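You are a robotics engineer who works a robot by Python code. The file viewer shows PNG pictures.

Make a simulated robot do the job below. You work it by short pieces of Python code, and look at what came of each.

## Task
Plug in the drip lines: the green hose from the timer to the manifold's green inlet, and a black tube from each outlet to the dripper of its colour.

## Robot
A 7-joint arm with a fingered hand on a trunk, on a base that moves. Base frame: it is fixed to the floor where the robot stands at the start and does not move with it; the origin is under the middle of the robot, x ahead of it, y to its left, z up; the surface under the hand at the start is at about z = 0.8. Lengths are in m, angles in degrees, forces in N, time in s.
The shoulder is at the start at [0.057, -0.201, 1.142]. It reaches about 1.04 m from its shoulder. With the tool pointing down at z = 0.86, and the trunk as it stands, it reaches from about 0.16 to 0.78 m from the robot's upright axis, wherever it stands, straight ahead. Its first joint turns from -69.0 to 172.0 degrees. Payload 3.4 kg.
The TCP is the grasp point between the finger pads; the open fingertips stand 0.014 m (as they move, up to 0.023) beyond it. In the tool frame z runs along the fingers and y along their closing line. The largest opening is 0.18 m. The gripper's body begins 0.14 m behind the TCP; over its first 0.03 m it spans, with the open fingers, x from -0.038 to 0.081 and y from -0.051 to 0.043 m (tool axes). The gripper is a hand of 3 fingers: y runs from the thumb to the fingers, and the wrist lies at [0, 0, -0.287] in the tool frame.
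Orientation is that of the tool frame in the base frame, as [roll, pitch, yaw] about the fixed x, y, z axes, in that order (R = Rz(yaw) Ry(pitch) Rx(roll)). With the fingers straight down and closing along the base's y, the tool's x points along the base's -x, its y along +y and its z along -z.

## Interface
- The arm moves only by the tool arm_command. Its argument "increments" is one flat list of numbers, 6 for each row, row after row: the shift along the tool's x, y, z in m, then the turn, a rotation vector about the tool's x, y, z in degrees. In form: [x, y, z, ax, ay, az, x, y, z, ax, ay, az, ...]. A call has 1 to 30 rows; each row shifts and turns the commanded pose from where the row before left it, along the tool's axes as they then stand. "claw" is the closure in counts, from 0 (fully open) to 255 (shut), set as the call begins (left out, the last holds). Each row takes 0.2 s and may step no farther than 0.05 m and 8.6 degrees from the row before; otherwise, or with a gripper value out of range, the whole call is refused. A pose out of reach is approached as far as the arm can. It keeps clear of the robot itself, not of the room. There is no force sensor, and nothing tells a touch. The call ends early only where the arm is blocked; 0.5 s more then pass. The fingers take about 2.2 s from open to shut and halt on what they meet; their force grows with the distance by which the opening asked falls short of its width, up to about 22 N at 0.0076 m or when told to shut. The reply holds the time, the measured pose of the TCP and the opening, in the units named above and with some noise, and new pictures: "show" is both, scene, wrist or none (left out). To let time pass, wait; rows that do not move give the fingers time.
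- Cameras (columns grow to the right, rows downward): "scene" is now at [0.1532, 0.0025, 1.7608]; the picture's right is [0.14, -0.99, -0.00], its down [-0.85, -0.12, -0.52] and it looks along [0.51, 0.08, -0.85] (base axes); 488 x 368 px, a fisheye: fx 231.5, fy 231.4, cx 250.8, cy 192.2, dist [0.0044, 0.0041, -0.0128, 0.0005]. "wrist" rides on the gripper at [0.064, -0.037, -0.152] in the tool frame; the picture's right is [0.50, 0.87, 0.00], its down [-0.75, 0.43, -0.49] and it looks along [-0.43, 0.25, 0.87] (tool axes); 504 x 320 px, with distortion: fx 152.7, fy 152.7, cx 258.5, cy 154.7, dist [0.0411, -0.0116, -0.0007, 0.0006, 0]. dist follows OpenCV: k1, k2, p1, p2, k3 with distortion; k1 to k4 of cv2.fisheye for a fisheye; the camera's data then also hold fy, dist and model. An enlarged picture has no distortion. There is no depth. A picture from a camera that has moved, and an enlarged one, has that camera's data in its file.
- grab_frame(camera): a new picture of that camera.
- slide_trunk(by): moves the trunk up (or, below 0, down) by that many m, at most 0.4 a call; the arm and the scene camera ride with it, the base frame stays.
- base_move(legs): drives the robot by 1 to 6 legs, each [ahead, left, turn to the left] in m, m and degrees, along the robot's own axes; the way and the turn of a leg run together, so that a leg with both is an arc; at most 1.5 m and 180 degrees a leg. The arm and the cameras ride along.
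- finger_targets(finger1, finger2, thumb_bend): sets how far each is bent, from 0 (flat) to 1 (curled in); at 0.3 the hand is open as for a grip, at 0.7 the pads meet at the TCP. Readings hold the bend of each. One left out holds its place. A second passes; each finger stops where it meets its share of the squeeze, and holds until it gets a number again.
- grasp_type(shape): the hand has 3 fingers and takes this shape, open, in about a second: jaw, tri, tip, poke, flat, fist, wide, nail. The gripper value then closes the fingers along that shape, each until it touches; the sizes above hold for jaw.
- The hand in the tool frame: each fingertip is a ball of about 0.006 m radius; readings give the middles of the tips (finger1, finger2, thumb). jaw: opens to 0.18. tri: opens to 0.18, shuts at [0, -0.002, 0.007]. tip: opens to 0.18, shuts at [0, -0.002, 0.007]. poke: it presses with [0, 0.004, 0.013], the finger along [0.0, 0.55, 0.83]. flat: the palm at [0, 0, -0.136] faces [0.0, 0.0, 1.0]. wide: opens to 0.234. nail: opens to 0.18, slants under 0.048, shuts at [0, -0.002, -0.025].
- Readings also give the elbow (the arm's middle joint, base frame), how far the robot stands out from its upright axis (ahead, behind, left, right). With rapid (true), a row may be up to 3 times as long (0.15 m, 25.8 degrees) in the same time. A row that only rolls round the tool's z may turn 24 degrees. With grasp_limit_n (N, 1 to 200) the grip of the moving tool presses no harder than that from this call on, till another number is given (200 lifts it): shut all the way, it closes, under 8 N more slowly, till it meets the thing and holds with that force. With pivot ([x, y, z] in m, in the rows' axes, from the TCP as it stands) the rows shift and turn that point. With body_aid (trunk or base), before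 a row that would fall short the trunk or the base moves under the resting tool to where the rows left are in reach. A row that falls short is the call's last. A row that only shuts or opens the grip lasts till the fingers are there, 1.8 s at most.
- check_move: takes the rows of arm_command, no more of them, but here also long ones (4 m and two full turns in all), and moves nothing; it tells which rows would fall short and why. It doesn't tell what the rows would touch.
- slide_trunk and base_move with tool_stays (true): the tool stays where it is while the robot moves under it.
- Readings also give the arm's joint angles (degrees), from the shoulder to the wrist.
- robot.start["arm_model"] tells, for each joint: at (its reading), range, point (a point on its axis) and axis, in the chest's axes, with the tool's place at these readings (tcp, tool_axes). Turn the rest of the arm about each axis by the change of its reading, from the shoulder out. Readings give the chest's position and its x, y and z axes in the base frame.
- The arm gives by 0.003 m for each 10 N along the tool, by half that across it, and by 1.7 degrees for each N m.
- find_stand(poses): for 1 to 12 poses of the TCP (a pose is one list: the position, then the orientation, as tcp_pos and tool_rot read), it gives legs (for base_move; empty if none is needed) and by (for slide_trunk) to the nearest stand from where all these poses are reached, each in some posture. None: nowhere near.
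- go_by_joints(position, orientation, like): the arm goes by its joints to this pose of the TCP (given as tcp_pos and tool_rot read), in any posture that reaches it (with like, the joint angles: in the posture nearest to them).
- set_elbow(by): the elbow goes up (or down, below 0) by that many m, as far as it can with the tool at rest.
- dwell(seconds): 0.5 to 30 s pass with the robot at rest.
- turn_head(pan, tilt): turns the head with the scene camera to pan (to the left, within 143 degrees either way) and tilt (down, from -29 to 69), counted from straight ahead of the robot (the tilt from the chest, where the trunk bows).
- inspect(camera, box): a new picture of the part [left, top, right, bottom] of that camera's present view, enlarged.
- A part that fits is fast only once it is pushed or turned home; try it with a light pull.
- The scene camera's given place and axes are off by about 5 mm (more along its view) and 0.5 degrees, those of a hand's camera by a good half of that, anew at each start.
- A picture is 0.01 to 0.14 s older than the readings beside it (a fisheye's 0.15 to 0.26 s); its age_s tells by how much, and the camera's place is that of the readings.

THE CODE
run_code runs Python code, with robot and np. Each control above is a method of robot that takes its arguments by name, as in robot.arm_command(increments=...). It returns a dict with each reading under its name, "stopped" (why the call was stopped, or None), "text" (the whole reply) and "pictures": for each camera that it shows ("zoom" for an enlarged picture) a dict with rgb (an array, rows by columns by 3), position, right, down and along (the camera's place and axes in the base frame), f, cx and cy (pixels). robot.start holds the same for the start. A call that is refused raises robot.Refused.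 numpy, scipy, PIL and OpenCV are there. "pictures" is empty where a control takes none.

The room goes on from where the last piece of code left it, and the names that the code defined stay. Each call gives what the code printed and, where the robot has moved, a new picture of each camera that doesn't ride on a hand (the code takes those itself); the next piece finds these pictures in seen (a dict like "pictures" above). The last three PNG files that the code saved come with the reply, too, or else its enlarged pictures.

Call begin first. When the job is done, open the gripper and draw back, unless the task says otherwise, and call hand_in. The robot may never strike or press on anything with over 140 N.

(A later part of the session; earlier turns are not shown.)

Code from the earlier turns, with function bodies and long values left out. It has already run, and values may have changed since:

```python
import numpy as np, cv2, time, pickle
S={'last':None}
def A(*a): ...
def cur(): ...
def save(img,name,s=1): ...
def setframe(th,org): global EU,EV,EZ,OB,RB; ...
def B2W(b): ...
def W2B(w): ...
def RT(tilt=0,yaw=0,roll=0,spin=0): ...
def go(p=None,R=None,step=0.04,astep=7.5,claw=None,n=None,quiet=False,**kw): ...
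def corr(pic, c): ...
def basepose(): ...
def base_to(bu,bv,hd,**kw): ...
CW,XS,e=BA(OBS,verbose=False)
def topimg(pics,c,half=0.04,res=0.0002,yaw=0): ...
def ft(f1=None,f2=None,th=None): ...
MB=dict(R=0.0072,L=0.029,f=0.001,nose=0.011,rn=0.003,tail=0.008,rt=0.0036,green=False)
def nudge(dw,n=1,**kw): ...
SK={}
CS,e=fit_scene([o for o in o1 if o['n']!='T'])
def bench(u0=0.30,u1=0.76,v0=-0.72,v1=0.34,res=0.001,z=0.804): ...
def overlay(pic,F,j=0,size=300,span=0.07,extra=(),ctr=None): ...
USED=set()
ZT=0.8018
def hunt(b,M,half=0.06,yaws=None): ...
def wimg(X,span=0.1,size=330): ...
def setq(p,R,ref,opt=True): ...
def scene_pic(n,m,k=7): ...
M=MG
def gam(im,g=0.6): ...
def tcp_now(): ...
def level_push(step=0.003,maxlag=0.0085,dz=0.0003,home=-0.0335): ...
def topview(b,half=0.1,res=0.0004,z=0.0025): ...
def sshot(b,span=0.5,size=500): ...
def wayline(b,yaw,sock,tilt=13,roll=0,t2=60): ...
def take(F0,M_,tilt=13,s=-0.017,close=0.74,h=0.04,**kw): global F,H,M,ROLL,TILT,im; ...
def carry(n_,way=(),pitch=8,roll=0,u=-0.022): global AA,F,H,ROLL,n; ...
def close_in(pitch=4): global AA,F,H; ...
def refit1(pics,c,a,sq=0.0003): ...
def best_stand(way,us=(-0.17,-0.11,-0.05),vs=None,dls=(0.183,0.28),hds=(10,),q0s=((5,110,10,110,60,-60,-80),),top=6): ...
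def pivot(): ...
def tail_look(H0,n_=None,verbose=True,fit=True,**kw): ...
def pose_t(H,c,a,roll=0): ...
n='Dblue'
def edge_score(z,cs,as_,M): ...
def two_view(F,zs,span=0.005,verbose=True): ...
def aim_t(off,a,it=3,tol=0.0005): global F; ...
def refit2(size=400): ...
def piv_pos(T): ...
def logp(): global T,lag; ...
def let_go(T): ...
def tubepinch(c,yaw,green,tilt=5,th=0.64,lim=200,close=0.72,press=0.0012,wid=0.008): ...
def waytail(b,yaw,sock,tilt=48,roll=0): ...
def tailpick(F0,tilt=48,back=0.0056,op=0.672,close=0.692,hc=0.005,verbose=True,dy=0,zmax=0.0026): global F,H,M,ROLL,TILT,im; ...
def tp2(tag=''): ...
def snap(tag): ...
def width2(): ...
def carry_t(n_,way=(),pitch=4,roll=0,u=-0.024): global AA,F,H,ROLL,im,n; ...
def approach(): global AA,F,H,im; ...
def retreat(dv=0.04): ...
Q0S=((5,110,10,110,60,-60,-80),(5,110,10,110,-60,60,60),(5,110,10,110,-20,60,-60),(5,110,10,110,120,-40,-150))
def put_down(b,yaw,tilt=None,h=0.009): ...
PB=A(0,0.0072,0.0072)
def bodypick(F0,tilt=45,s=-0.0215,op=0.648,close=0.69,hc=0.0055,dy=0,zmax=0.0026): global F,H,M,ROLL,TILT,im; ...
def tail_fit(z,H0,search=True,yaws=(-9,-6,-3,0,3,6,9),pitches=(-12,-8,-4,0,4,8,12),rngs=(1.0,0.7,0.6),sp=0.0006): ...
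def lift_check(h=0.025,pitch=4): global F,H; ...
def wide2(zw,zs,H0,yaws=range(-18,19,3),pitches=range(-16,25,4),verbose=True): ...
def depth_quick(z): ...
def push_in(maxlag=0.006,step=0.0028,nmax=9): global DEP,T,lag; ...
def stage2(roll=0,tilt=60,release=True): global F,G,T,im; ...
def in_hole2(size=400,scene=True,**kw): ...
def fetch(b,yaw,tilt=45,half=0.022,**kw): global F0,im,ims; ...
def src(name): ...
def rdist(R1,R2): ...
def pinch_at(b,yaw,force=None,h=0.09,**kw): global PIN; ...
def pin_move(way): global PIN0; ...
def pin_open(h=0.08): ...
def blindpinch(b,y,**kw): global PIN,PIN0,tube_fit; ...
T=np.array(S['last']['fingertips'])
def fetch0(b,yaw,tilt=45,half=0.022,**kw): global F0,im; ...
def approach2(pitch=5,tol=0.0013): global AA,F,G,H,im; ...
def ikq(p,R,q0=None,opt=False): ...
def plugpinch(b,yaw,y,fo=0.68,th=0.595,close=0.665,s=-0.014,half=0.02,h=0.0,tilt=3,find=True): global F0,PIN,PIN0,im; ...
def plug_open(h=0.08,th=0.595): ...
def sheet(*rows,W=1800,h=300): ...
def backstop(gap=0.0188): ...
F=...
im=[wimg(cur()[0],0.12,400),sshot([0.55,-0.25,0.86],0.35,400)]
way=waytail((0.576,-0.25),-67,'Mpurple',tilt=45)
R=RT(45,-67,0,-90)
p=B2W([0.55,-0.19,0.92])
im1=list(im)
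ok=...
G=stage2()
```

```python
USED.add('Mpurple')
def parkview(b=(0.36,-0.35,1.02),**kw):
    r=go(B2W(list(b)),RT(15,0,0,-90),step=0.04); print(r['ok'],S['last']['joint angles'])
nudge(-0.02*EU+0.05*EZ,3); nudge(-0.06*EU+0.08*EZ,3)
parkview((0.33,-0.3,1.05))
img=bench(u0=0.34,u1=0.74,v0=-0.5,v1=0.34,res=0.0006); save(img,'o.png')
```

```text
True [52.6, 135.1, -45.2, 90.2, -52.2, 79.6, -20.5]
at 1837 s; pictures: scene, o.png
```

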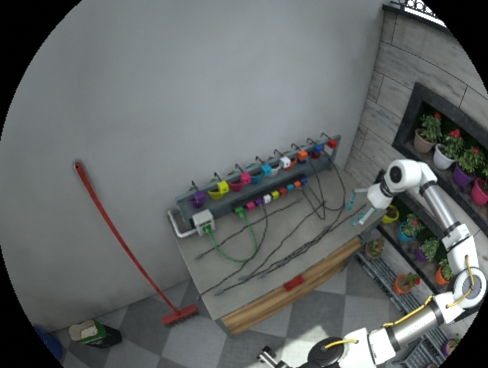

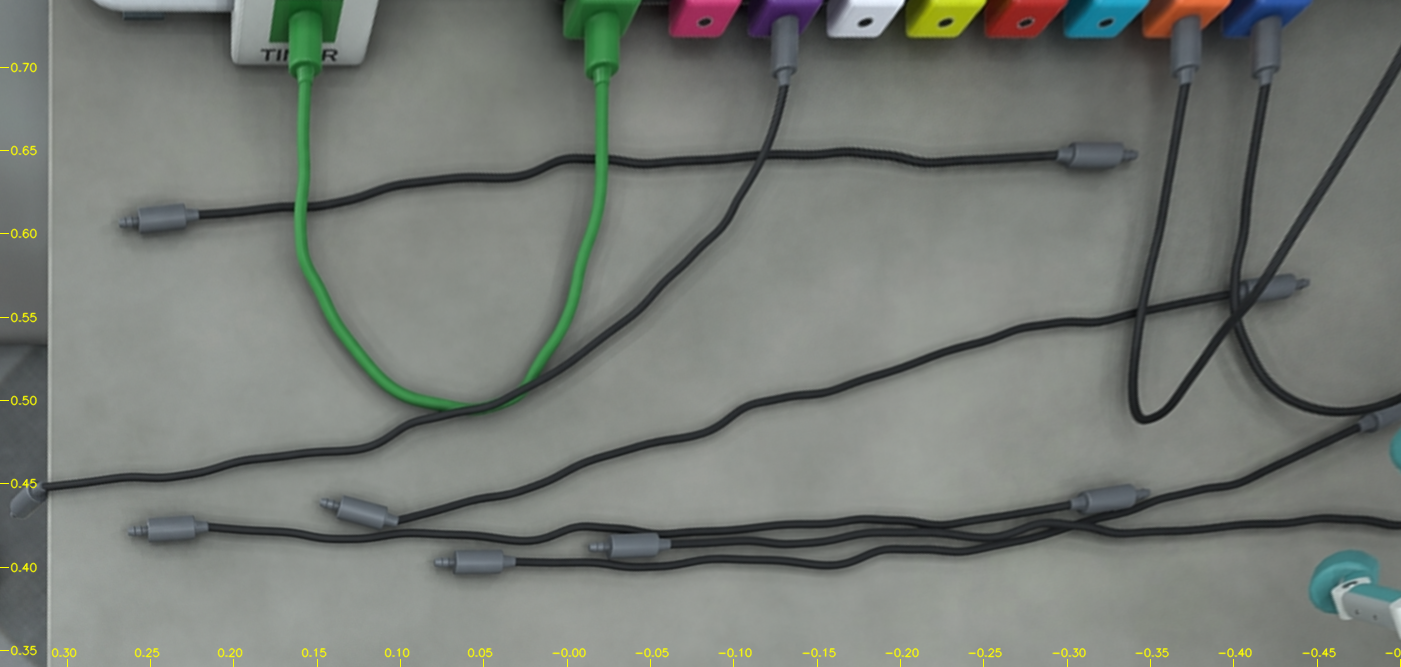

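```python
r=go(B2W([0.5,-0.08,0.98]),RT(5,110,0,0),step=0.04)
ok=setq(B2W([0.565,-0.06,0.9]),RT(5,135,0,0),[-20,115,20,75,-55,80,-40]); print(ok,S['last']['joint angles'])
ft(0.68,0.68,0.60); r=go(B2W([0.562,-0.066,0.845]),RT(5,135,0,0),step=0.02)
w=robot.grab_frame(camera='wrist')['pictures']['wrist']; wc=corr(w,CW); s=corr(robot.grab_frame(camera='scene')['pictures']['scene'],CS)
ims_=[topimg([wc],B2W([0.565,-0.06,ZT+h]),0.05,0.00025)[0] for h in (0.003,0.012)]+[topimg([s],B2W([0.565,-0.06,ZT+h]),0.05,0.00025)[0] for h in (0.003,0.012)]
sheet(ims_,h=400,W=1600)
```

```text
setq [-29. 127.  24.  70. -52.  82. -38.] e 0.000 m 20 zmin 0.90 umax 0.56 0.58
t 1841.5 p [0.5678, 0.0267, 0.8996] rot [-179.9, 5.2, -36.2] w 0.0316 q [-26.3, 127.7, 20.8, 72.0, -50.7, 81.0, -37.8] base [-0.1546, 0.2635, 19.2] trunk [-0.182, 0.36]
True [-26.3, 127.7, 20.8, 72.0, -50.7, 81.0, -37.8]
at 1843 s; pictures: scene, o.png
```

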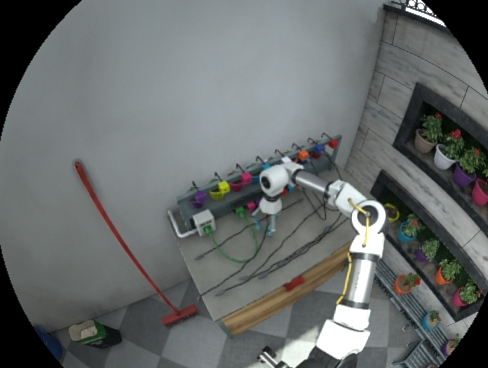

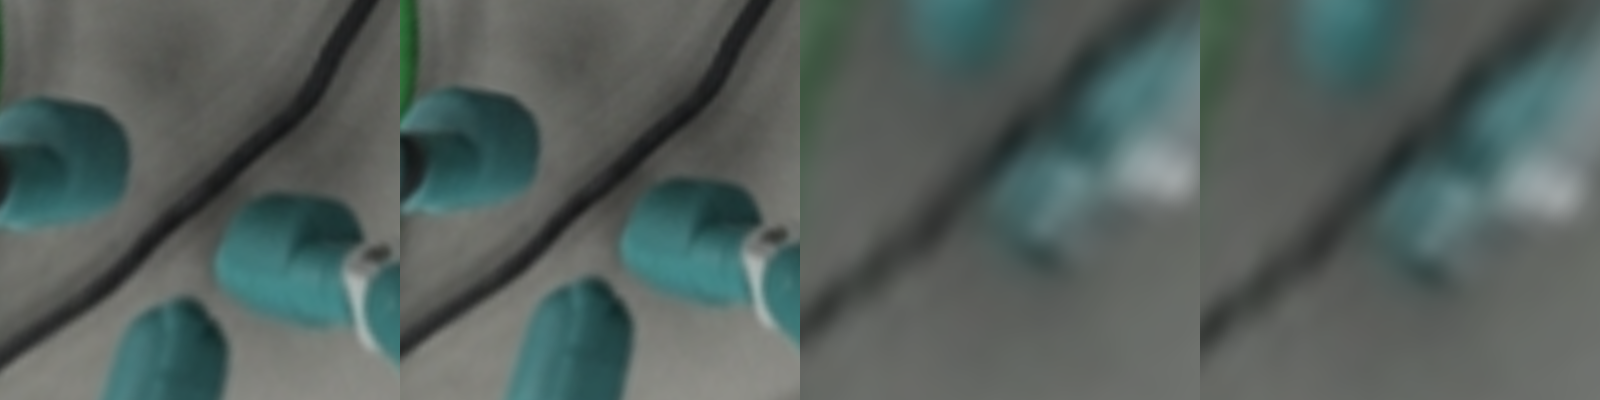

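```python
R=cur()[1]; c=B2W([0.568,-0.06,ZT+0.02]); p=c-R@A(0,-0.008,0); p[2]=0.819
ft(0.70,0.70,0.60); r=go(p+0.02*EZ,R,step=0.01); r=go(p,R,step=0.01); ft(None,None,0.70); tp2(); im=[wimg(c,0.1,400)]
r=go(p+RB@A(-0.025,-0.04,0.003),R,step=0.012); r=go(p+RB@A(-0.035,-0.11,0.003),R,step=0.012); im.append(wimg(cur()[0],0.14,400))
img=bench(u0=0.34,u1=0.74,v0=-0.36,v1=0.34,res=0.001); sheet(im+[img],h=400,W=1600)
```

```text
[ 6.5  3.3  7.  -6.1  3.9  8.   0.  -6.9  8.2] [0.7, 0.7, 0.7]
at 1850 s; pictures: scene, o.png
```

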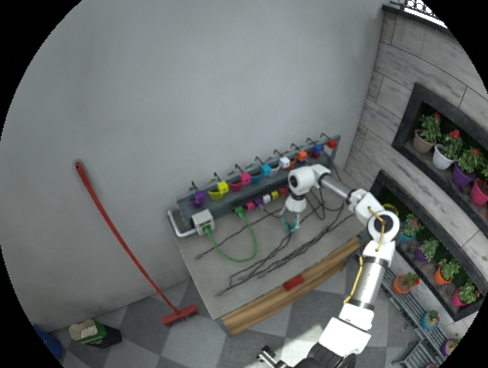

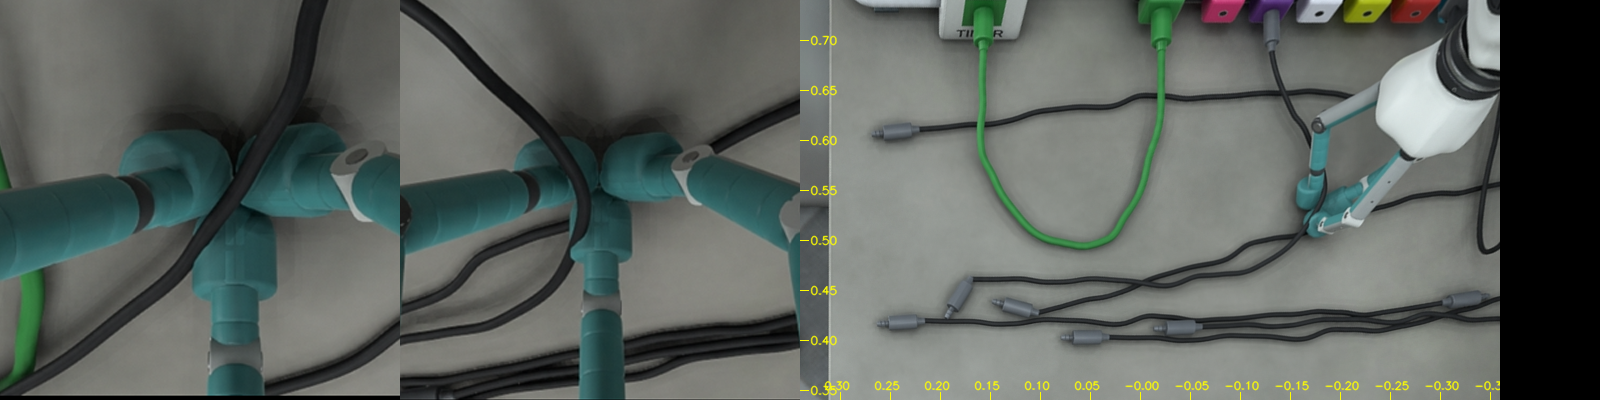

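```python
r=go(p+RB@A(-0.035,-0.09,0.003),R,step=0.012); ft(0.65,0.65,0.57); nudge(RB@A(0.012,0.012,0.0),2); nudge(0.03*EZ,3); im=[wimg(cur()[0]-0.03*EZ,0.16,400)]
img=bench(u0=0.34,u1=0.74,v0=-0.36,v1=0.34,res=0.001); sheet(im+[img],h=400,W=1600)
```

```text
at 1854 s; pictures: scene, o.png
```

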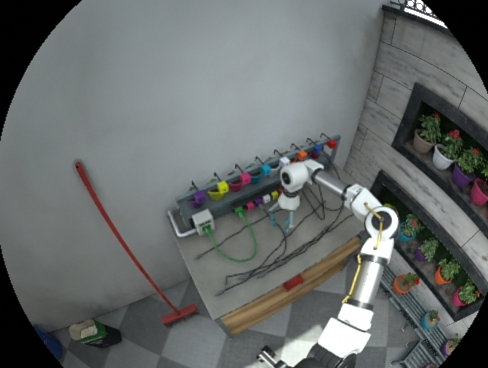

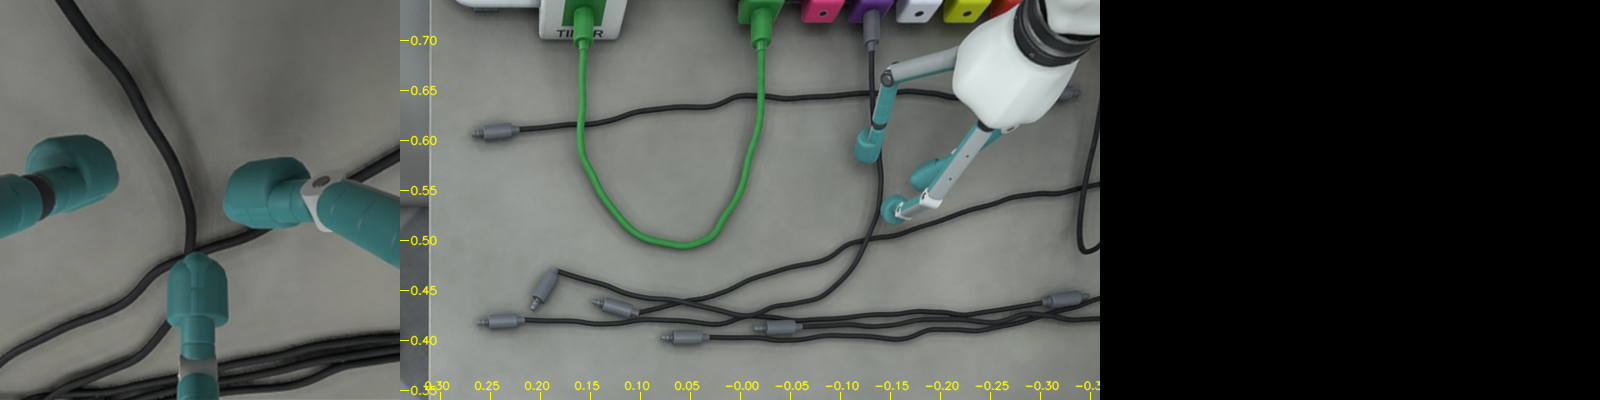

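```python
nudge(0.08*EZ,2)
r=go(B2W([0.45,0.19,0.95]),RT(3,148,0,0),step=0.04); print(r['ok'],S['last']['joint angles'])
P=plugpinch((0.451,0.193),148,148,s=-0.016,fo=0.685); print(P,S['last']['joint angles'])
sheet(im,h=400,W=1600)
```

```text
True [-24.2, 139.2, 39.5, 98.9, -50.8, 77.8, -11.9]
plug [0.4521 0.1938 0.8091] 149 sc 2.49 [73]
z 0.8 0.8
width 21.8 [  8.7   5.4   7.1  -9.2   4.1   6.5   0.4 -17.    7.1] [0.68, 0.68, 0.65]
(array([0.4171, 0.2549, 0.8086]), np.float64(149.10201747917208)) [-34.4, 138.4, 34.5, 104.8, -59.9, 62.9, -9.6]
at 1865 s; pictures: scene, o.png
```

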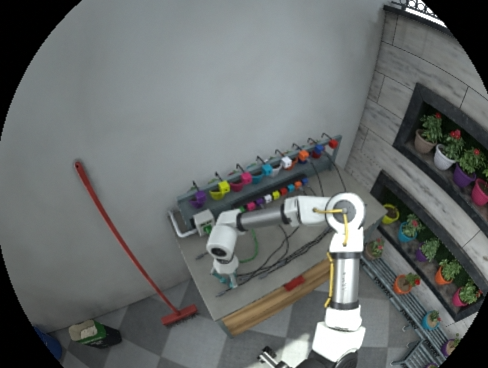

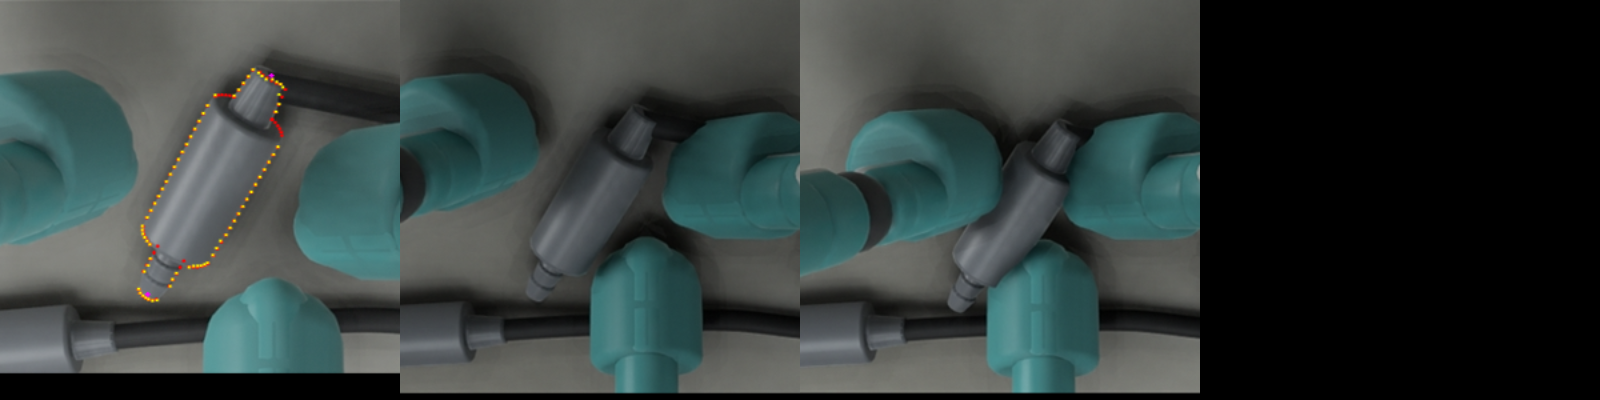

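```python
ok=pin_move([(0.453,0.194,0.015,0),(0.49,0.205,0.04,-50),(0.54,0.215,0.035,-102),(0.538,0.213,0.012,-98),(0.535,0.21,0.001,-94)])
im=[wimg(cur()[0],0.12,400)]; plug_open(0.08)
im.append(wimg(B2W([0.535,0.21,ZT]),0.2,400)); sheet(im,h=400,W=1600); print(S['last']['joint angles'])
def wayD(b,yaw,sock,roll,tilt=45,pitch=3):
    s=W2B(SK[sock]); out=[]
    for X,R in [([b[0],b[1],0.86],RT(tilt,yaw,0,-90)),([b[0],b[1],0.812],RT(tilt,yaw,0,-90)),([(b[0]+0.62)/2,(b[1]+s[1])/2,0.93],RT(tilt+pitch,yaw/2,roll/2,-90)),([0.61,s[1],s[2]],RT(tilt+pitch,0,roll,-90)),([0.675,s[1],s[2]],RT(tilt,0,roll,-90)),([0.66,s[1],s[2]],RT(60,0,roll/2,-90))]:
        out.append((B2W(X)-R@PB,R))
    return out
print(type(way[0]),way[0])
for roll in (35,50):
    print('roll',roll); res=best_stand(wayD((0.535,0.21),55,'Dpurple',roll),us=(-0.2,-0.11),vs=(0.3,0.37,0.44),dls=(0.183,),q0s=Q0S,top=4)
```

```text
True width 21.3
True width 21.3
True width 21.3
True width 21.3
True width 21.3
[-39.8, 140.7, 48.4, 89.5, -60.1, 73.7, 80.6]
<class 'tuple'> (array([ 0.6077, -0.1582,  0.926 ]), array([[-0.8492, -0.3733,  0.3733],
       [-0.528 ,  0.6005, -0.6005],
       [-0.    , -0.7071, -0.7071]]))
roll 35
37 (-0.11, 0.44, 10, 0.183) elbow v -0.12 [  8.  80.   9. 103. -71.  59. -40.] [  6.  77.   6. 103. -74.  56. -42.] [ -8. 104.  24.  90. -58.  40.  22.]
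13 (-0.2, 0.44, 10, 0.183) elbow v -0.08 [-25. 110.  15.  92. -27.  37. -68.] [-33. 109.  18.  92. -24.  32. -74.] [-18. 125.   8.  79.  -7.  28. -13.]
13 (-0.2, 0.44, 10, 0.183) elbow v -0.08 [-25. 110.  15.  92. -28.  37. -68.] [-33. 109.  18.  92. -25.  33. -73.] [-18. 125.   9.  78.  -8.  28. -12.]
9 (-0.11, 0.3, 10, 0.183) elbow v -0.17 [-13. 128.  -4. 126.  12.   6. -93.] [-22. 123.   1. 125.  10.   1. -96.] [ -3. 138.  -0. 117.  51.  -1. -56.]
roll 50
25 (-0.11, 0.44, 10, 0.183) elbow v -0.11 [  8.  80.   9. 103. -71.  59. -40.] [  6.  77.   6. 103. -74.  56. -42.] [ -4. 100.  14.  90. -38.  34.  10.]
19 (-0.2, 0.44, 10, 0.183) elbow v -0.09 [-25. 110.  15.  92. -27.  37. -68.] [-33. 109.  18.  92. -24.  32. -74.] [-24. 117.  17.  78.   2.  30. -18.]
19 (-0.2, 0.44, 10, 0.183) elbow v -0.09 [-25. 110.  15.  92. -28.  37. -68.] [-33. 109.  18.  92. -25.  33. -73.] [-25. 117.  17.  78.   1.  31. -17.]
17 (-0.11, 0.44, 10, 0.183) elbow v -0.12 [ 36.  94. -31. 105. -57.  45. -47.] [ 33.  92. -35. 104. -57.  40. -52.] [  4. 105.   0.  92. -25.  30.   1.]
at 1877 s; pictures: scene, o.png
```

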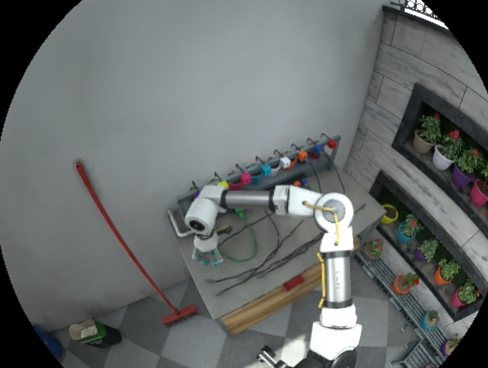

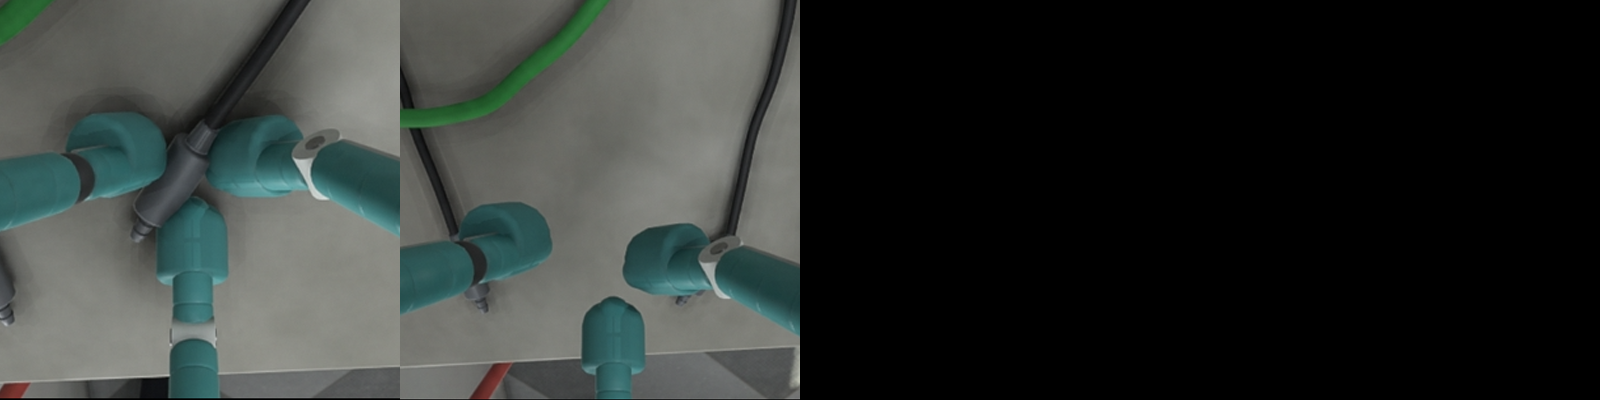

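```python
r=go(B2W([0.48,0.12,0.98]),RT(25,60,0,-90),step=0.04); print(r['ok'],S['last']['joint angles'])
base_to(-0.11,0.44,10); print(basepose())
ok=setq(B2W([0.47,0.17,0.92]),RT(45,68,0,-90),[8,80,9,103,-71,59,-40]); ft(0.618,0.618,0.56)
F0=hunt((0.51,0.24),MB,half=0.05,yaws=range(20,130,5))
w=robot.grab_frame(camera='wrist')['pictures']['wrist']; wc=corr(w,CW)
img,_=topimg([wc],B2W([0.5,0.17,ZT+0.005]),0.15,0.0005)
sheet([F0['img'],img],h=600,W=1200)
```

```text
True [-30.1, 107.3, 58.8, 105.9, -65.7, 76.4, -19.2]
base [-0.1109  0.4312 10.33  ]
[-0.1083  0.4307  9.73  ]
setq [ -6.  76.  33. 102. -65.  78. -51.] e 0.000 m 37 zmin 0.92 umax 0.48 0.42
t 1886.8 p [0.4395, 0.2396, 0.9197] rot [-134.7, 0.3, -13.3] w 0.0228 q [-4.5, 75.5, 33.1, 102.6, -65.6, 79.1, -50.9] base [-0.1757, 0.4121, 18.7] trunk [-0.182, 0.36]
hunt [0.492 0.26  0.809] 60 1.71
at 1888 s; pictures: scene, o.png
```

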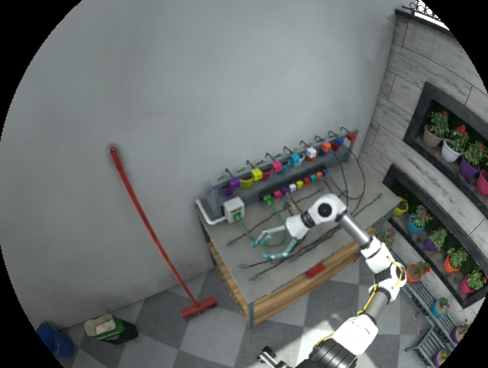

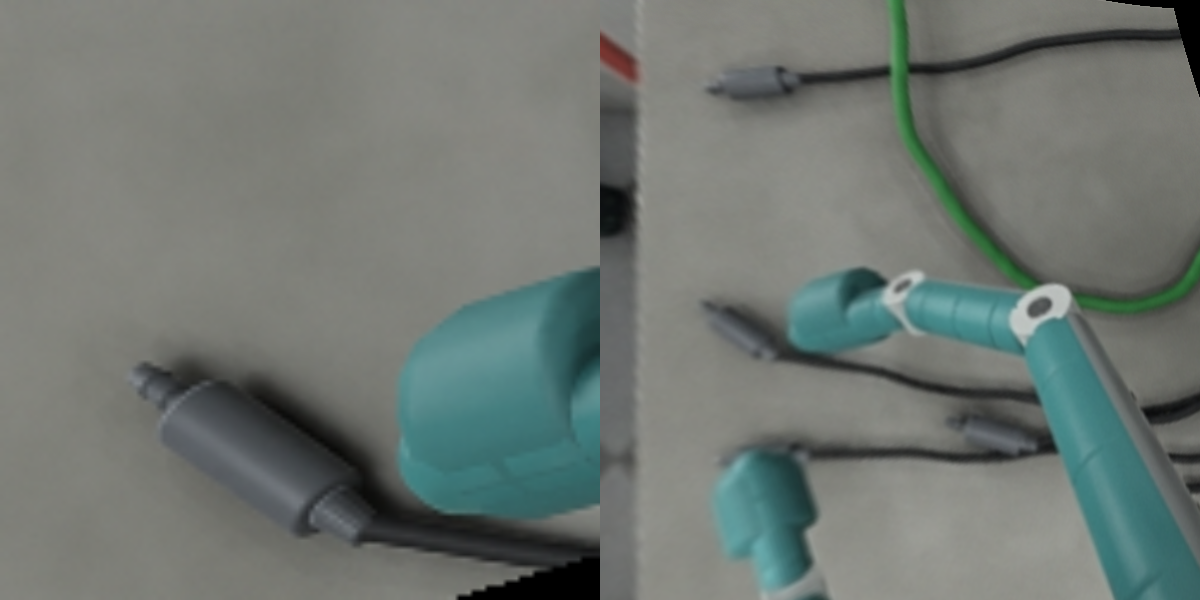

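```python
s_=src('bodypick')[1].replace("asym=0.0):","asym=0.0,th=0.56):").replace("ft(op-0.03,op-0.03,0.56)","ft(op-0.03,op-0.03,th)")
open('lib38.py','w').write(s_); exec(s_)
ok=fetch0((0.485,0.248),58,tilt=41,half=0.035,s=-0.022,dy=5,th=0.54); print(ok,S['last']['joint angles'])
if ok: ok=lift_check(h=0.02,pitch=3); print(ok)
sheet(im,h=400,W=1600)
```

```text
hunt [0.49  0.263 0.809] 62 1.7
bodypick err mm: s 0.5 y 0.6 z 1.9 [65] plug z 5.4 [[0.0172, 0.0083, 0.0076], [-0.0173, 0.0102, 0.0066]]
   now s 1.2 y 1.7 z 1.5 [[0.0172, 0.0106, 0.0076], [-0.017, 0.0086, 0.0069]]
a [ 12.2   7.1   7.2 -11.7   6.9   6.8   0.8 -42.    6.4] [0.67, 0.67, 0.54]
b z 817.6 [ 12.5   5.1   8.8  -9.9   4.8   7.6   0.8 -42.    6.4] [0.67, 0.68, 0.54]
True [-5.1, 81.6, 14.9, 112.9, -76.1, 55.5, -36.4]
1899.5  ang [51.  1.] inhand [-9.  42.5] e [-3.9 -1.3 -0.8] [46] rms 0.68 sc 1.79 piv [1.  6.6 8.6]
width 21.9 [ 12.    8.4   9.6  -9.9   4.8   7.6   0.8 -42.    6.4] [0.66, 0.68, 0.54]
True
at 1900 s; pictures: scene, o.png
```

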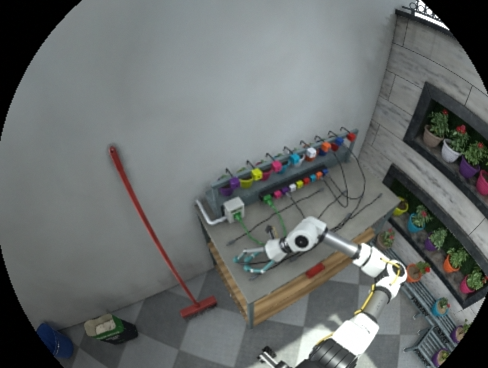

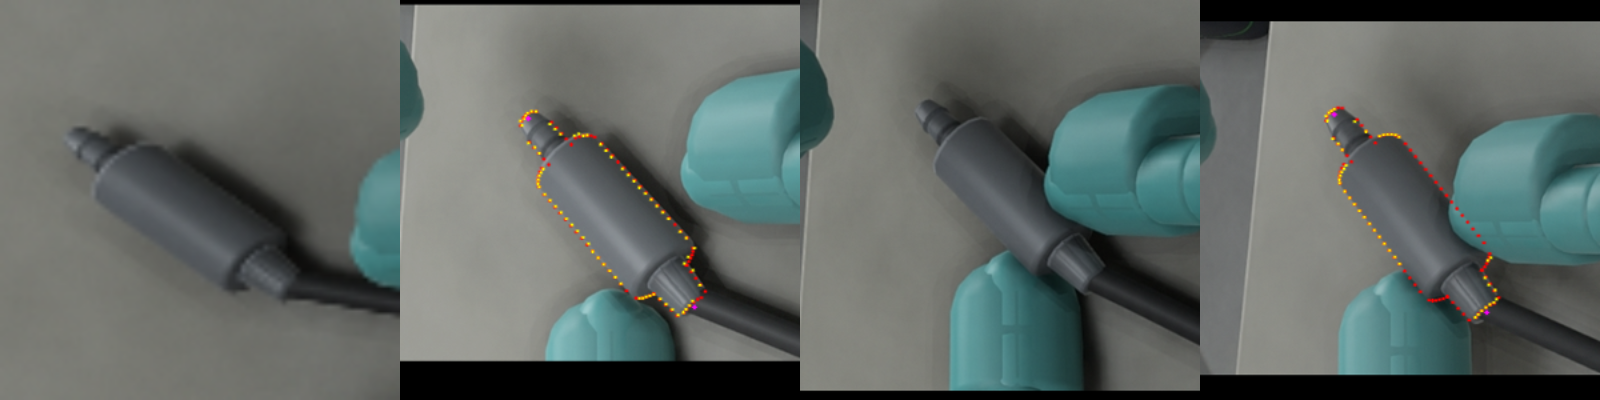

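```python
ok=carry_t('Dpurple',way=[([0.53,0.21,0.91],35,6,10),([0.61,0.16,1.02],5,6,35)],pitch=5,roll=35,u=-0.016); im1=list(im); tp2()
if ok:
    ok=approach2(pitch=3); print(ok); tp2()
    if ok: push_in()
    sheet(im1+im)
else: sheet(im1)
```

```text
True width 20.2 [-3.0, 93.6, 24.7, 95.0, -61.1, 41.7, 10.3]
1904.8 holes 1 True tip [-18.   -2.9  -1.6] ang [-1.1  4.7] inhand [-10.   42.1] e [-4.1 -0.9 -0.8] [41] rms 0.76 sc 1.18 piv [1.4 6.8 8.3]
two views: t [5. 0.] sc 1.82 [37, 17] rms 0.82 tip [-15.7   0.1  -2.9] [-2.9  5.7] e [-2.   3.3 -2.9] sd [0.07 0.1  0.06 0.33 0.26]
 [ 11.5   9.2   8.7  -8.7   4.4   7.9   0.8 -42.    6.4] [0.66, 0.68, 0.54]
  aim [-3.5  1.9 -0.7] [0.1 3.1] 1 True
two views: t [0. 1.] sc 2.08 [43, 16] rms 0.73 tip [-3.6  2.2 -0.9] [1.4 2.5] e [-2.   2.8 -2.8] sd [0.06 0.08 0.06 0.34 0.24]
two views: t [1. 3.] sc 2.08 [40, 30] rms 0.73 tip [-3.2  1.1 -0. ] [2.9 1.8] e [-2.1  2.1 -2.5] sd [0.06 0.08 0.06 0.28 0.22]
True
 [ 11.5   9.2   8.7  -8.7   4.4   7.9   0.8 -42.    6.4] [0.66, 0.68, 0.54]
  cmd 5.2 lag 0.3 piv [-35.7  -3.7   2. ] [12.  9.  9. -9.  4.  8.] depth [ 1.5  3.5 -2.   4. ]
  cmd 8.0 lag 0.6 piv [-33.5  -3.6   0.9] [13. 11.  9. -9.  4.  8.] depth [ 1.4  4.5 -2.   4. ]
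at 1908 s; pictures: scene, o.png
```

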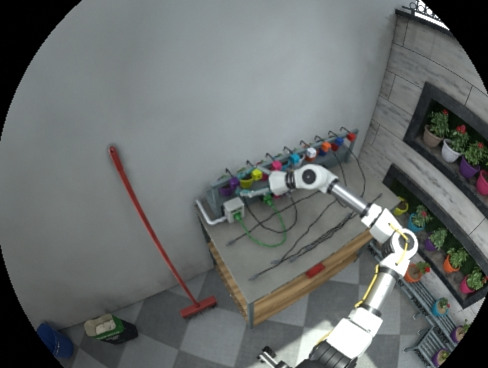

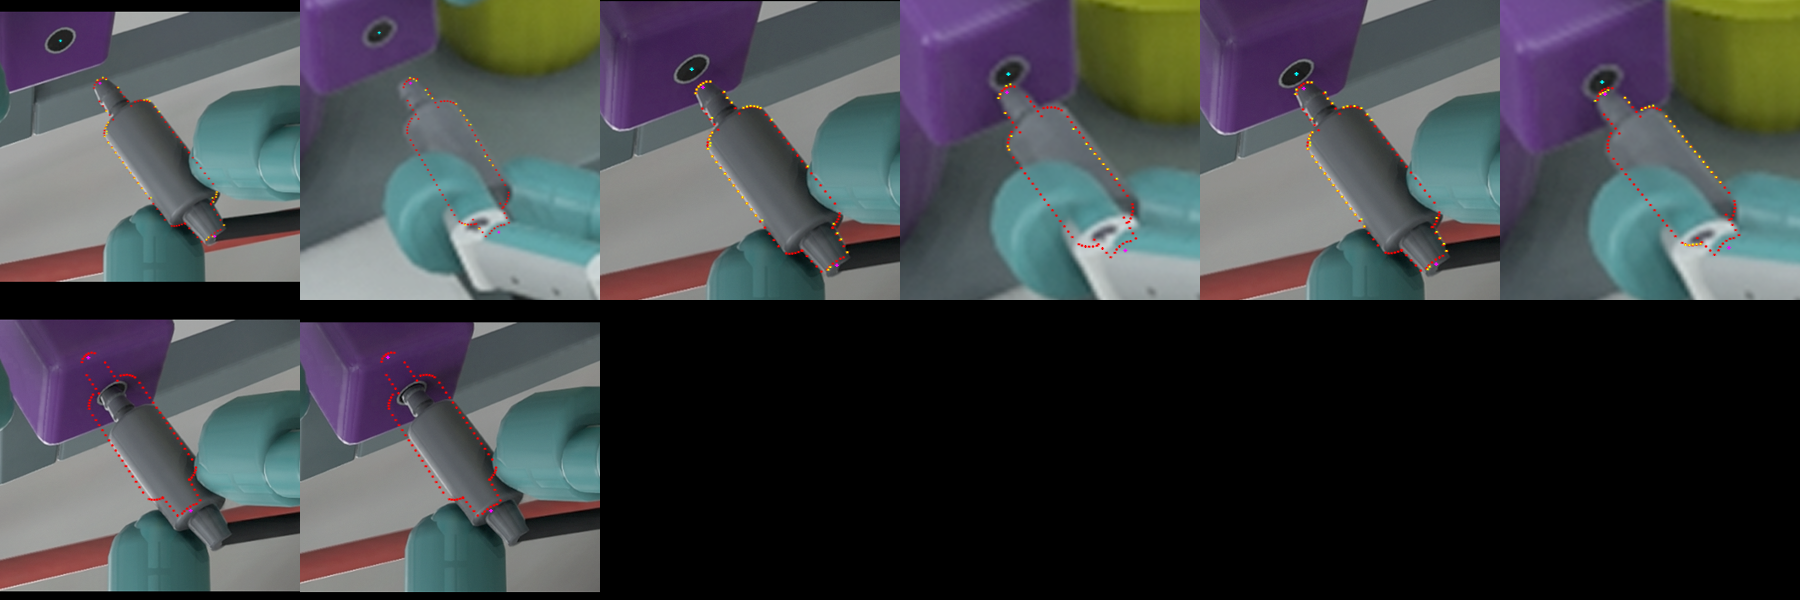

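```python
lib=r'''
def push_more(nmax=6,step=0.0025,sc=0.009,maxlag=0.006,tgt=None):
    global T,lag,DEP
    T=tcp_now(); t0=T['tcp'][0].copy(); e=np.clip(F['e'],-0.0035,0.0035); tgt=A(0,-0.8*e[1],-0.8*e[2]) if tgt is None else tgt; cum=max(S['lag'],0); q=piv_pos(T); nh=0; d0=[]
    for i in range(nmax):
        ev,ez=(tgt-q)[1:]; s_=step if np.hypot(ev,ez)<0.0025 else 0.001
        nudge(RB@A(s_,0.7*ev*(abs(ev)>0.0005),0.8*ez*(abs(ez)>0.0005))); cum+=s_
        T=tcp_now(); lag=cum-(T['tcp'][0]-t0)@EU; q=piv_pos(T); tp=np.array(S['last']['fingertips'])[:2]; dq=depth_quick(T['pic']); DEP=dq[1]; d0.append(DEP)
        print('  cmd %.1f lag %.1f piv'%(cum*1000,lag*1000),(q*1000).round(1),(tp*1000).round().ravel(),'depth',np.round(dq,1))
        w=tp[0,0]-tp[1,0]
        if DEP>=10.5 or lag>maxlag or abs(tp[0,1]-tp[1,1])>sc or w<0.0175 or q[0]+(M['nose']-DEP/1000)>-0.014: break
        if len(d0)>=3 and min(d0[-3:])>=6.5: break
    S['lag']=lag; im.append(overlay(T['pic'],dict(c=SK[n].copy(),a=EU,M=M),None,size=400,span=0.07,ctr=SK[n]-0.018*EU)); return q
'''
open('lib39.py','w').write(lib); exec(lib)
im=[]; push_more(); zs=scene_pic(n,SK[n]-0.018*EU); im.append(overlay(zs,dict(c=SK[n].copy(),a=EU,M=M),None,size=400,span=0.07,ctr=SK[n]-0.018*EU)); sheet(im,h=500,W=1000)
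```

```text
cmd 3.1 lag 0.9 piv [-31.9  -0.8   1.7] [ 12.  11.   9. -10.   6.   8.] depth [ 1.3  4.   4.  -2. ]
  cmd 5.6 lag 1.2 piv [-30.7  -1.3   1.6] [ 11.  13.   8. -10.   6.   8.] depth [1.1 5.5 0.  1. ]
  cmd 8.1 lag 1.2 piv [-28.1  -1.4   2.1] [ 11.  13.   8. -10.   5.   8.] depth [1.3 6.  0.  1. ]
  cmd 10.6 lag 1.3 piv [-25.7  -1.7   2.1] [ 11.  13.   8. -10.   5.   8.] depth [1.4 6.  0.  1. ]
  cmd 13.1 lag 2.0 piv [-24.7  -2.5   2.3] [12. 14.  8. -9.  5.  6.] depth [ 1.5  6.  -2.   1. ]
  cmd 15.6 lag 2.6 piv [-22.8  -2.6   2.1] [12. 14.  8. -9.  5.  6.] depth [ 1.4  6.5 -2.   1. ]
at 1912 s; pictures: scene, o.png
```

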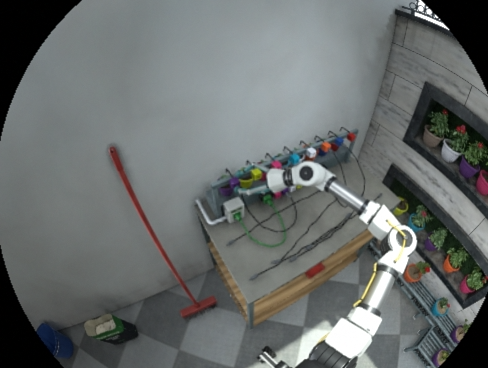

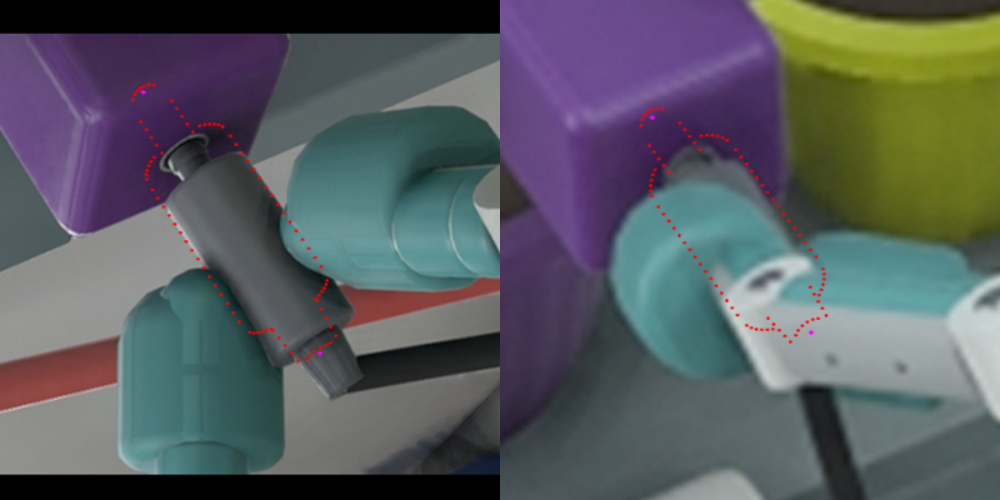

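```python
im=[]; push_more(nmax=2,sc=0.011)
if DEP>=6:
    G=stage2(); print(G['gap'])
sheet(im)
```

```text
cmd 5.1 lag 1.5 piv [-18.9  -3.4   2.9] [12. 14.  8. -8.  5.  6.] depth [ 1.5  6.5 -2.   1. ]
in hole [ 2.2  6.  -4.   1. ] [55, 35] rms 0.88 gap 5.6 tip [ 6.2 -0.8  0.9] [-4.1  2.3]
pinch err [ 0.  -0.4 -0. ] 2
 [  8.1   3.6   6.3  -7.8   2.6   6.    0.  -35.9   6.8] [0.69, 0.69, 0.57]
  cmd 1.0 lag 0.4 piv [-39.4   1.    1.9] [ 8.  3.  6. -8.  3.  6.] depth [ 1.4  8.   0.  -2. ]
  cmd 3.8 lag 2.6 piv [-39.3  -0.5  -0.5] [ 8.  4.  6. -7.  4.  7.] depth [ 1.5  7.   2.  -2. ]
  cmd 6.6 lag 3.0 piv [-37.   -0.3  -2.5] [ 8.  6.  8. -8.  6.  7.] depth [ 1.4  7.5  4.  -2. ]
  cmd 7.6 lag 4.8 piv [-35.8   1.5   1.8] [ 7.  3.  9. -9.  3.  7.] depth [ 1.4  9.5 -4.   1. ]
  cmd 10.4 lag 4.1 piv [-32.1   1.    0.9] [ 7.  3.  9. -9.  3.  7.] depth [ 1.3 12.5 -4.  -2. ]
  cmd 13.2 lag 5.0 piv [-31.2  -0.3  -0.6] [ 8.  6.  9. -9.  6.  8.] depth [ 1.4 12.5 -2.   1. ]
in hole [ 2.3 12.5  0.   1. ] [58, 27] rms 0.94 gap -1.1 tip [12.8 -0.3  1.4] [-0.8  3.6]
-0.0010609348382894584
at 1929 s; pictures: scene, o.png
```

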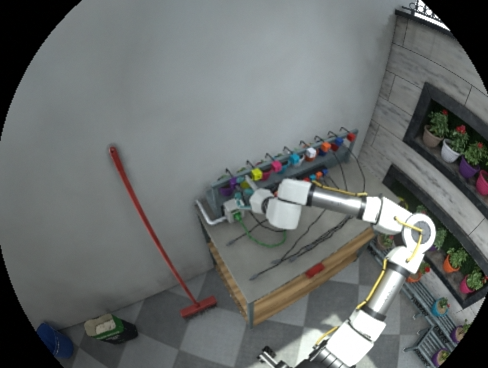

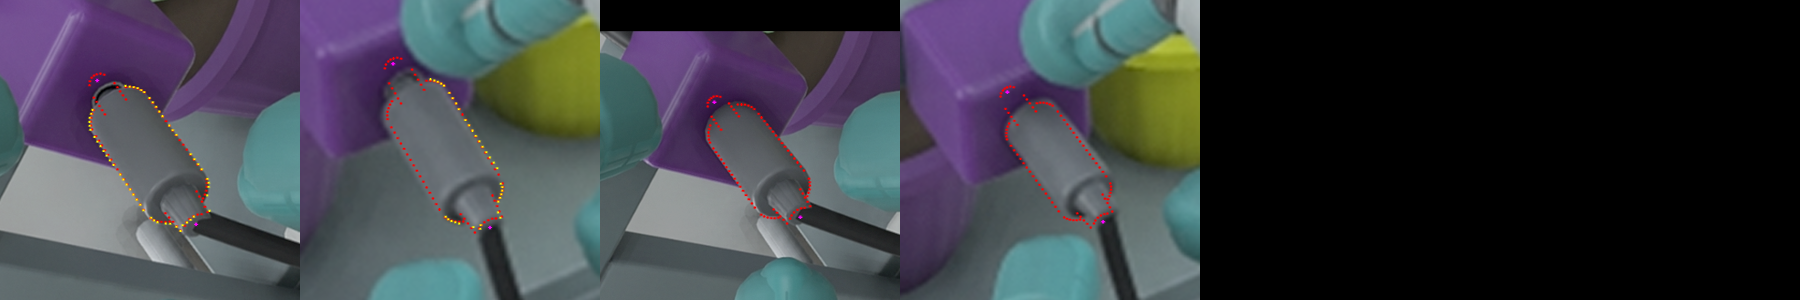

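```python
USED.add('Dpurple')
nudge(-0.02*EU+0.06*EZ,3); nudge(-0.10*EU+0.03*EZ,3)
r=go(B2W([0.36,0.0,1.1]),RT(25,0,0,-90),step=0.04); parkview((0.30,-0.2,1.05))
img=bench(u0=0.34,u1=0.74,v0=-0.62,v1=0.34,res=0.0006); sheet([img],[sshot([0.62,0.0,0.9],0.6,666)],h=666,W=1600)
```

```text
True [73.7, 124.5, -44.8, 83.2, -70.3, 97.5, -21.0]
at 1936 s; pictures: scene, o.png
```

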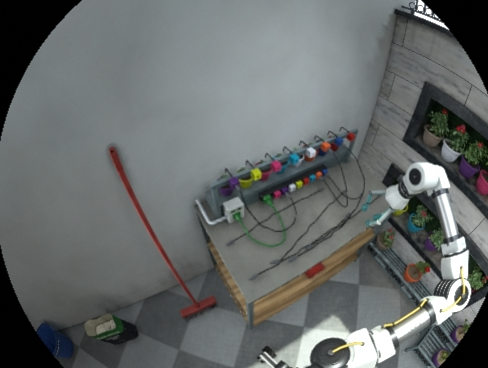

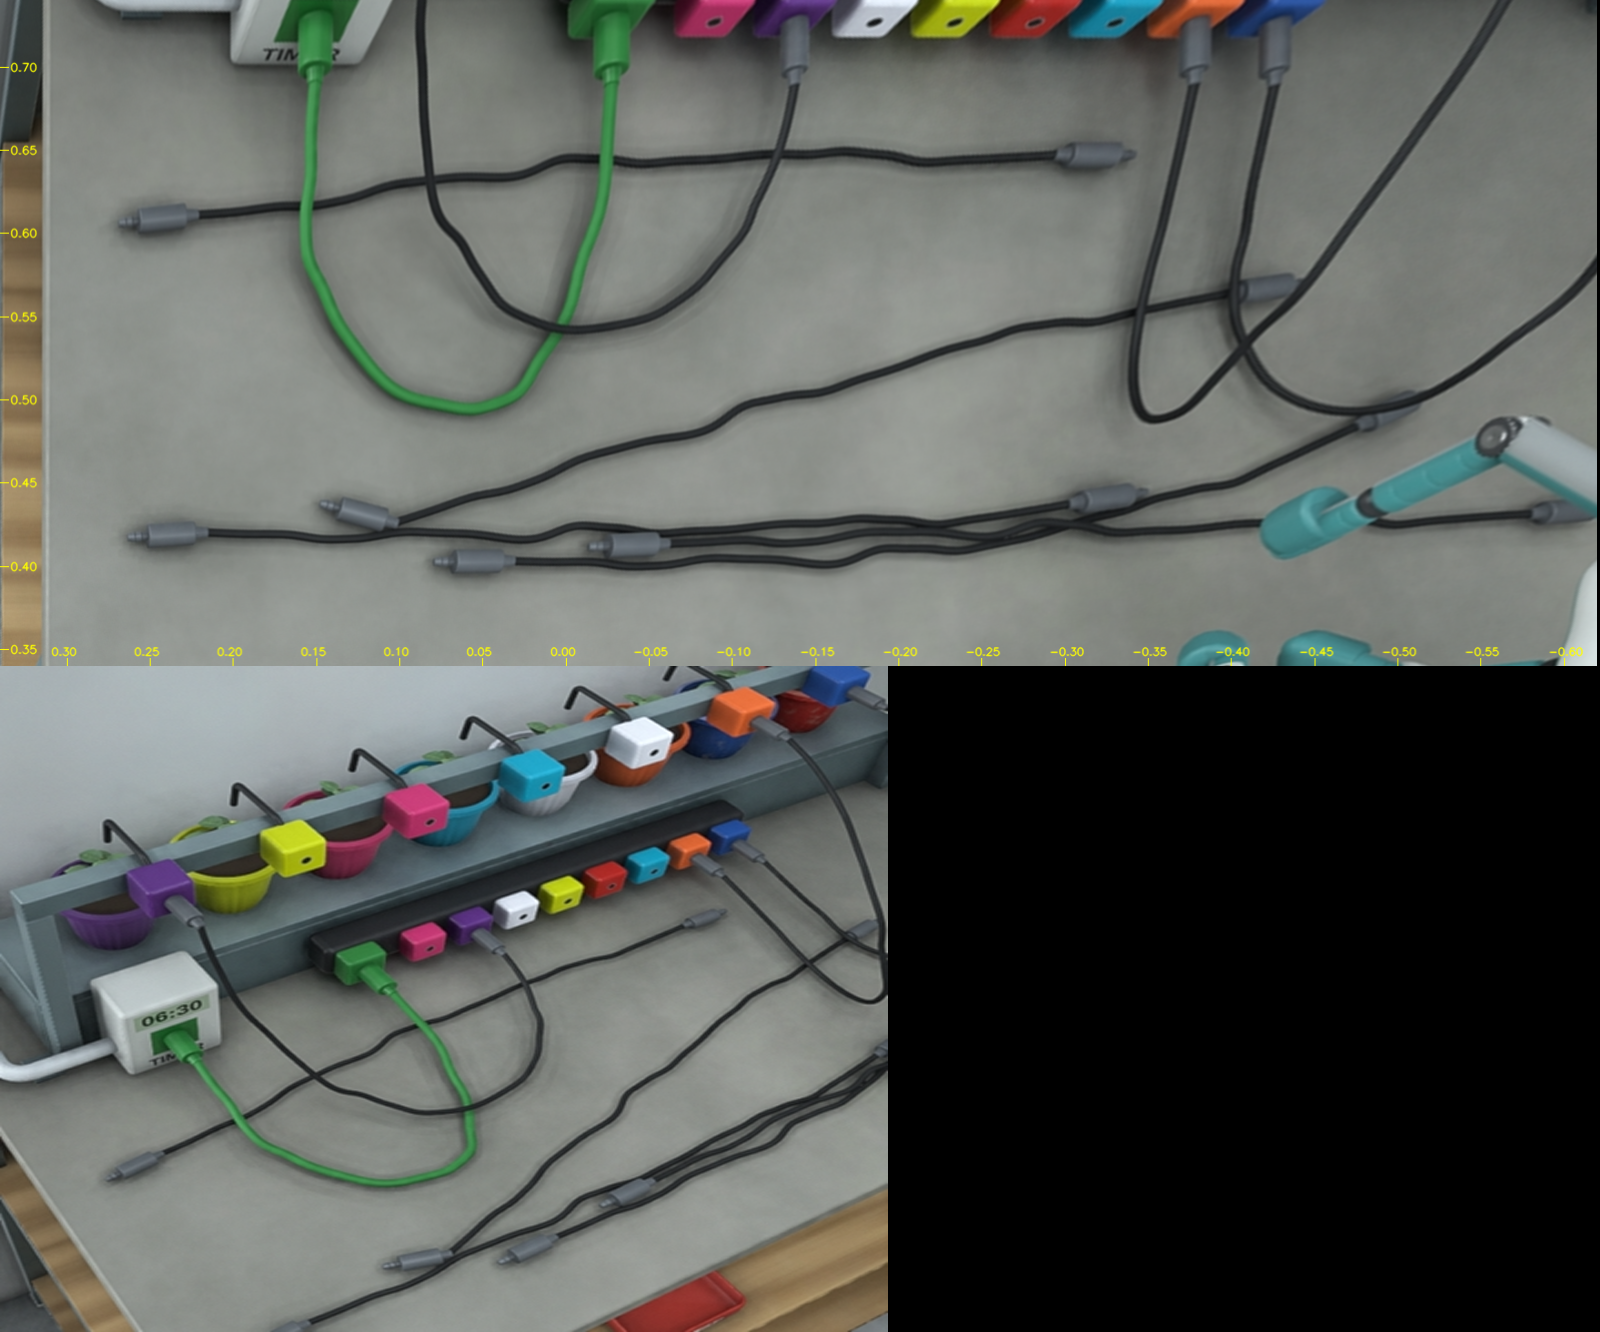

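```python
base_to(-0.11,0.30,10); print(basepose())
ok=setq(B2W([0.43,0.12,0.95]),RT(3,255,0,0),[-20,130,25,100,-55,70,-120]); print(ok,S['last']['joint angles'])
if ok:
    P=plugpinch((0.432,0.122),75,255,s=-0.012,th=0.56); print(P,S['last']['joint angles'])
    sheet(im,h=400,W=1600)
```

```text
base [-0.1116  0.3048 10.13  ]
[-0.1112  0.3081 10.23  ]
setq [ -19.  127.   37.  105.  -61.   85. -120.] e 0.000 m 20 zmin 0.95 umax 0.45 0.43
t 1943.6 p [0.4075, 0.1856, 0.9515] rot [-180.0, 2.9, 84.0] w 0.032 q [-17.0, 128.1, 36.1, 105.8, -60.4, 84.1, -120.0] base [-0.155, 0.2852, 18.7] trunk [-0.182, 0.361]
True [-17.0, 128.1, 36.1, 105.8, -60.4, 84.1, -120.0]
plug [0.431  0.1239 0.8091] 75 sc 2.39 [83]
z 0.4 0.4
width 23.6 [  8.4   4.5   8.3  -9.6   3.9   7.4   0.4 -19.4   8.1] [0.68, 0.68, 0.65]
(array([0.4096, 0.1902, 0.8086]), np.float64(75.18962423138521)) [-29.7, 129.6, 31.4, 108.5, -68.8, 68.6, -116.2]
at 1951 s; pictures: scene, o.png
```

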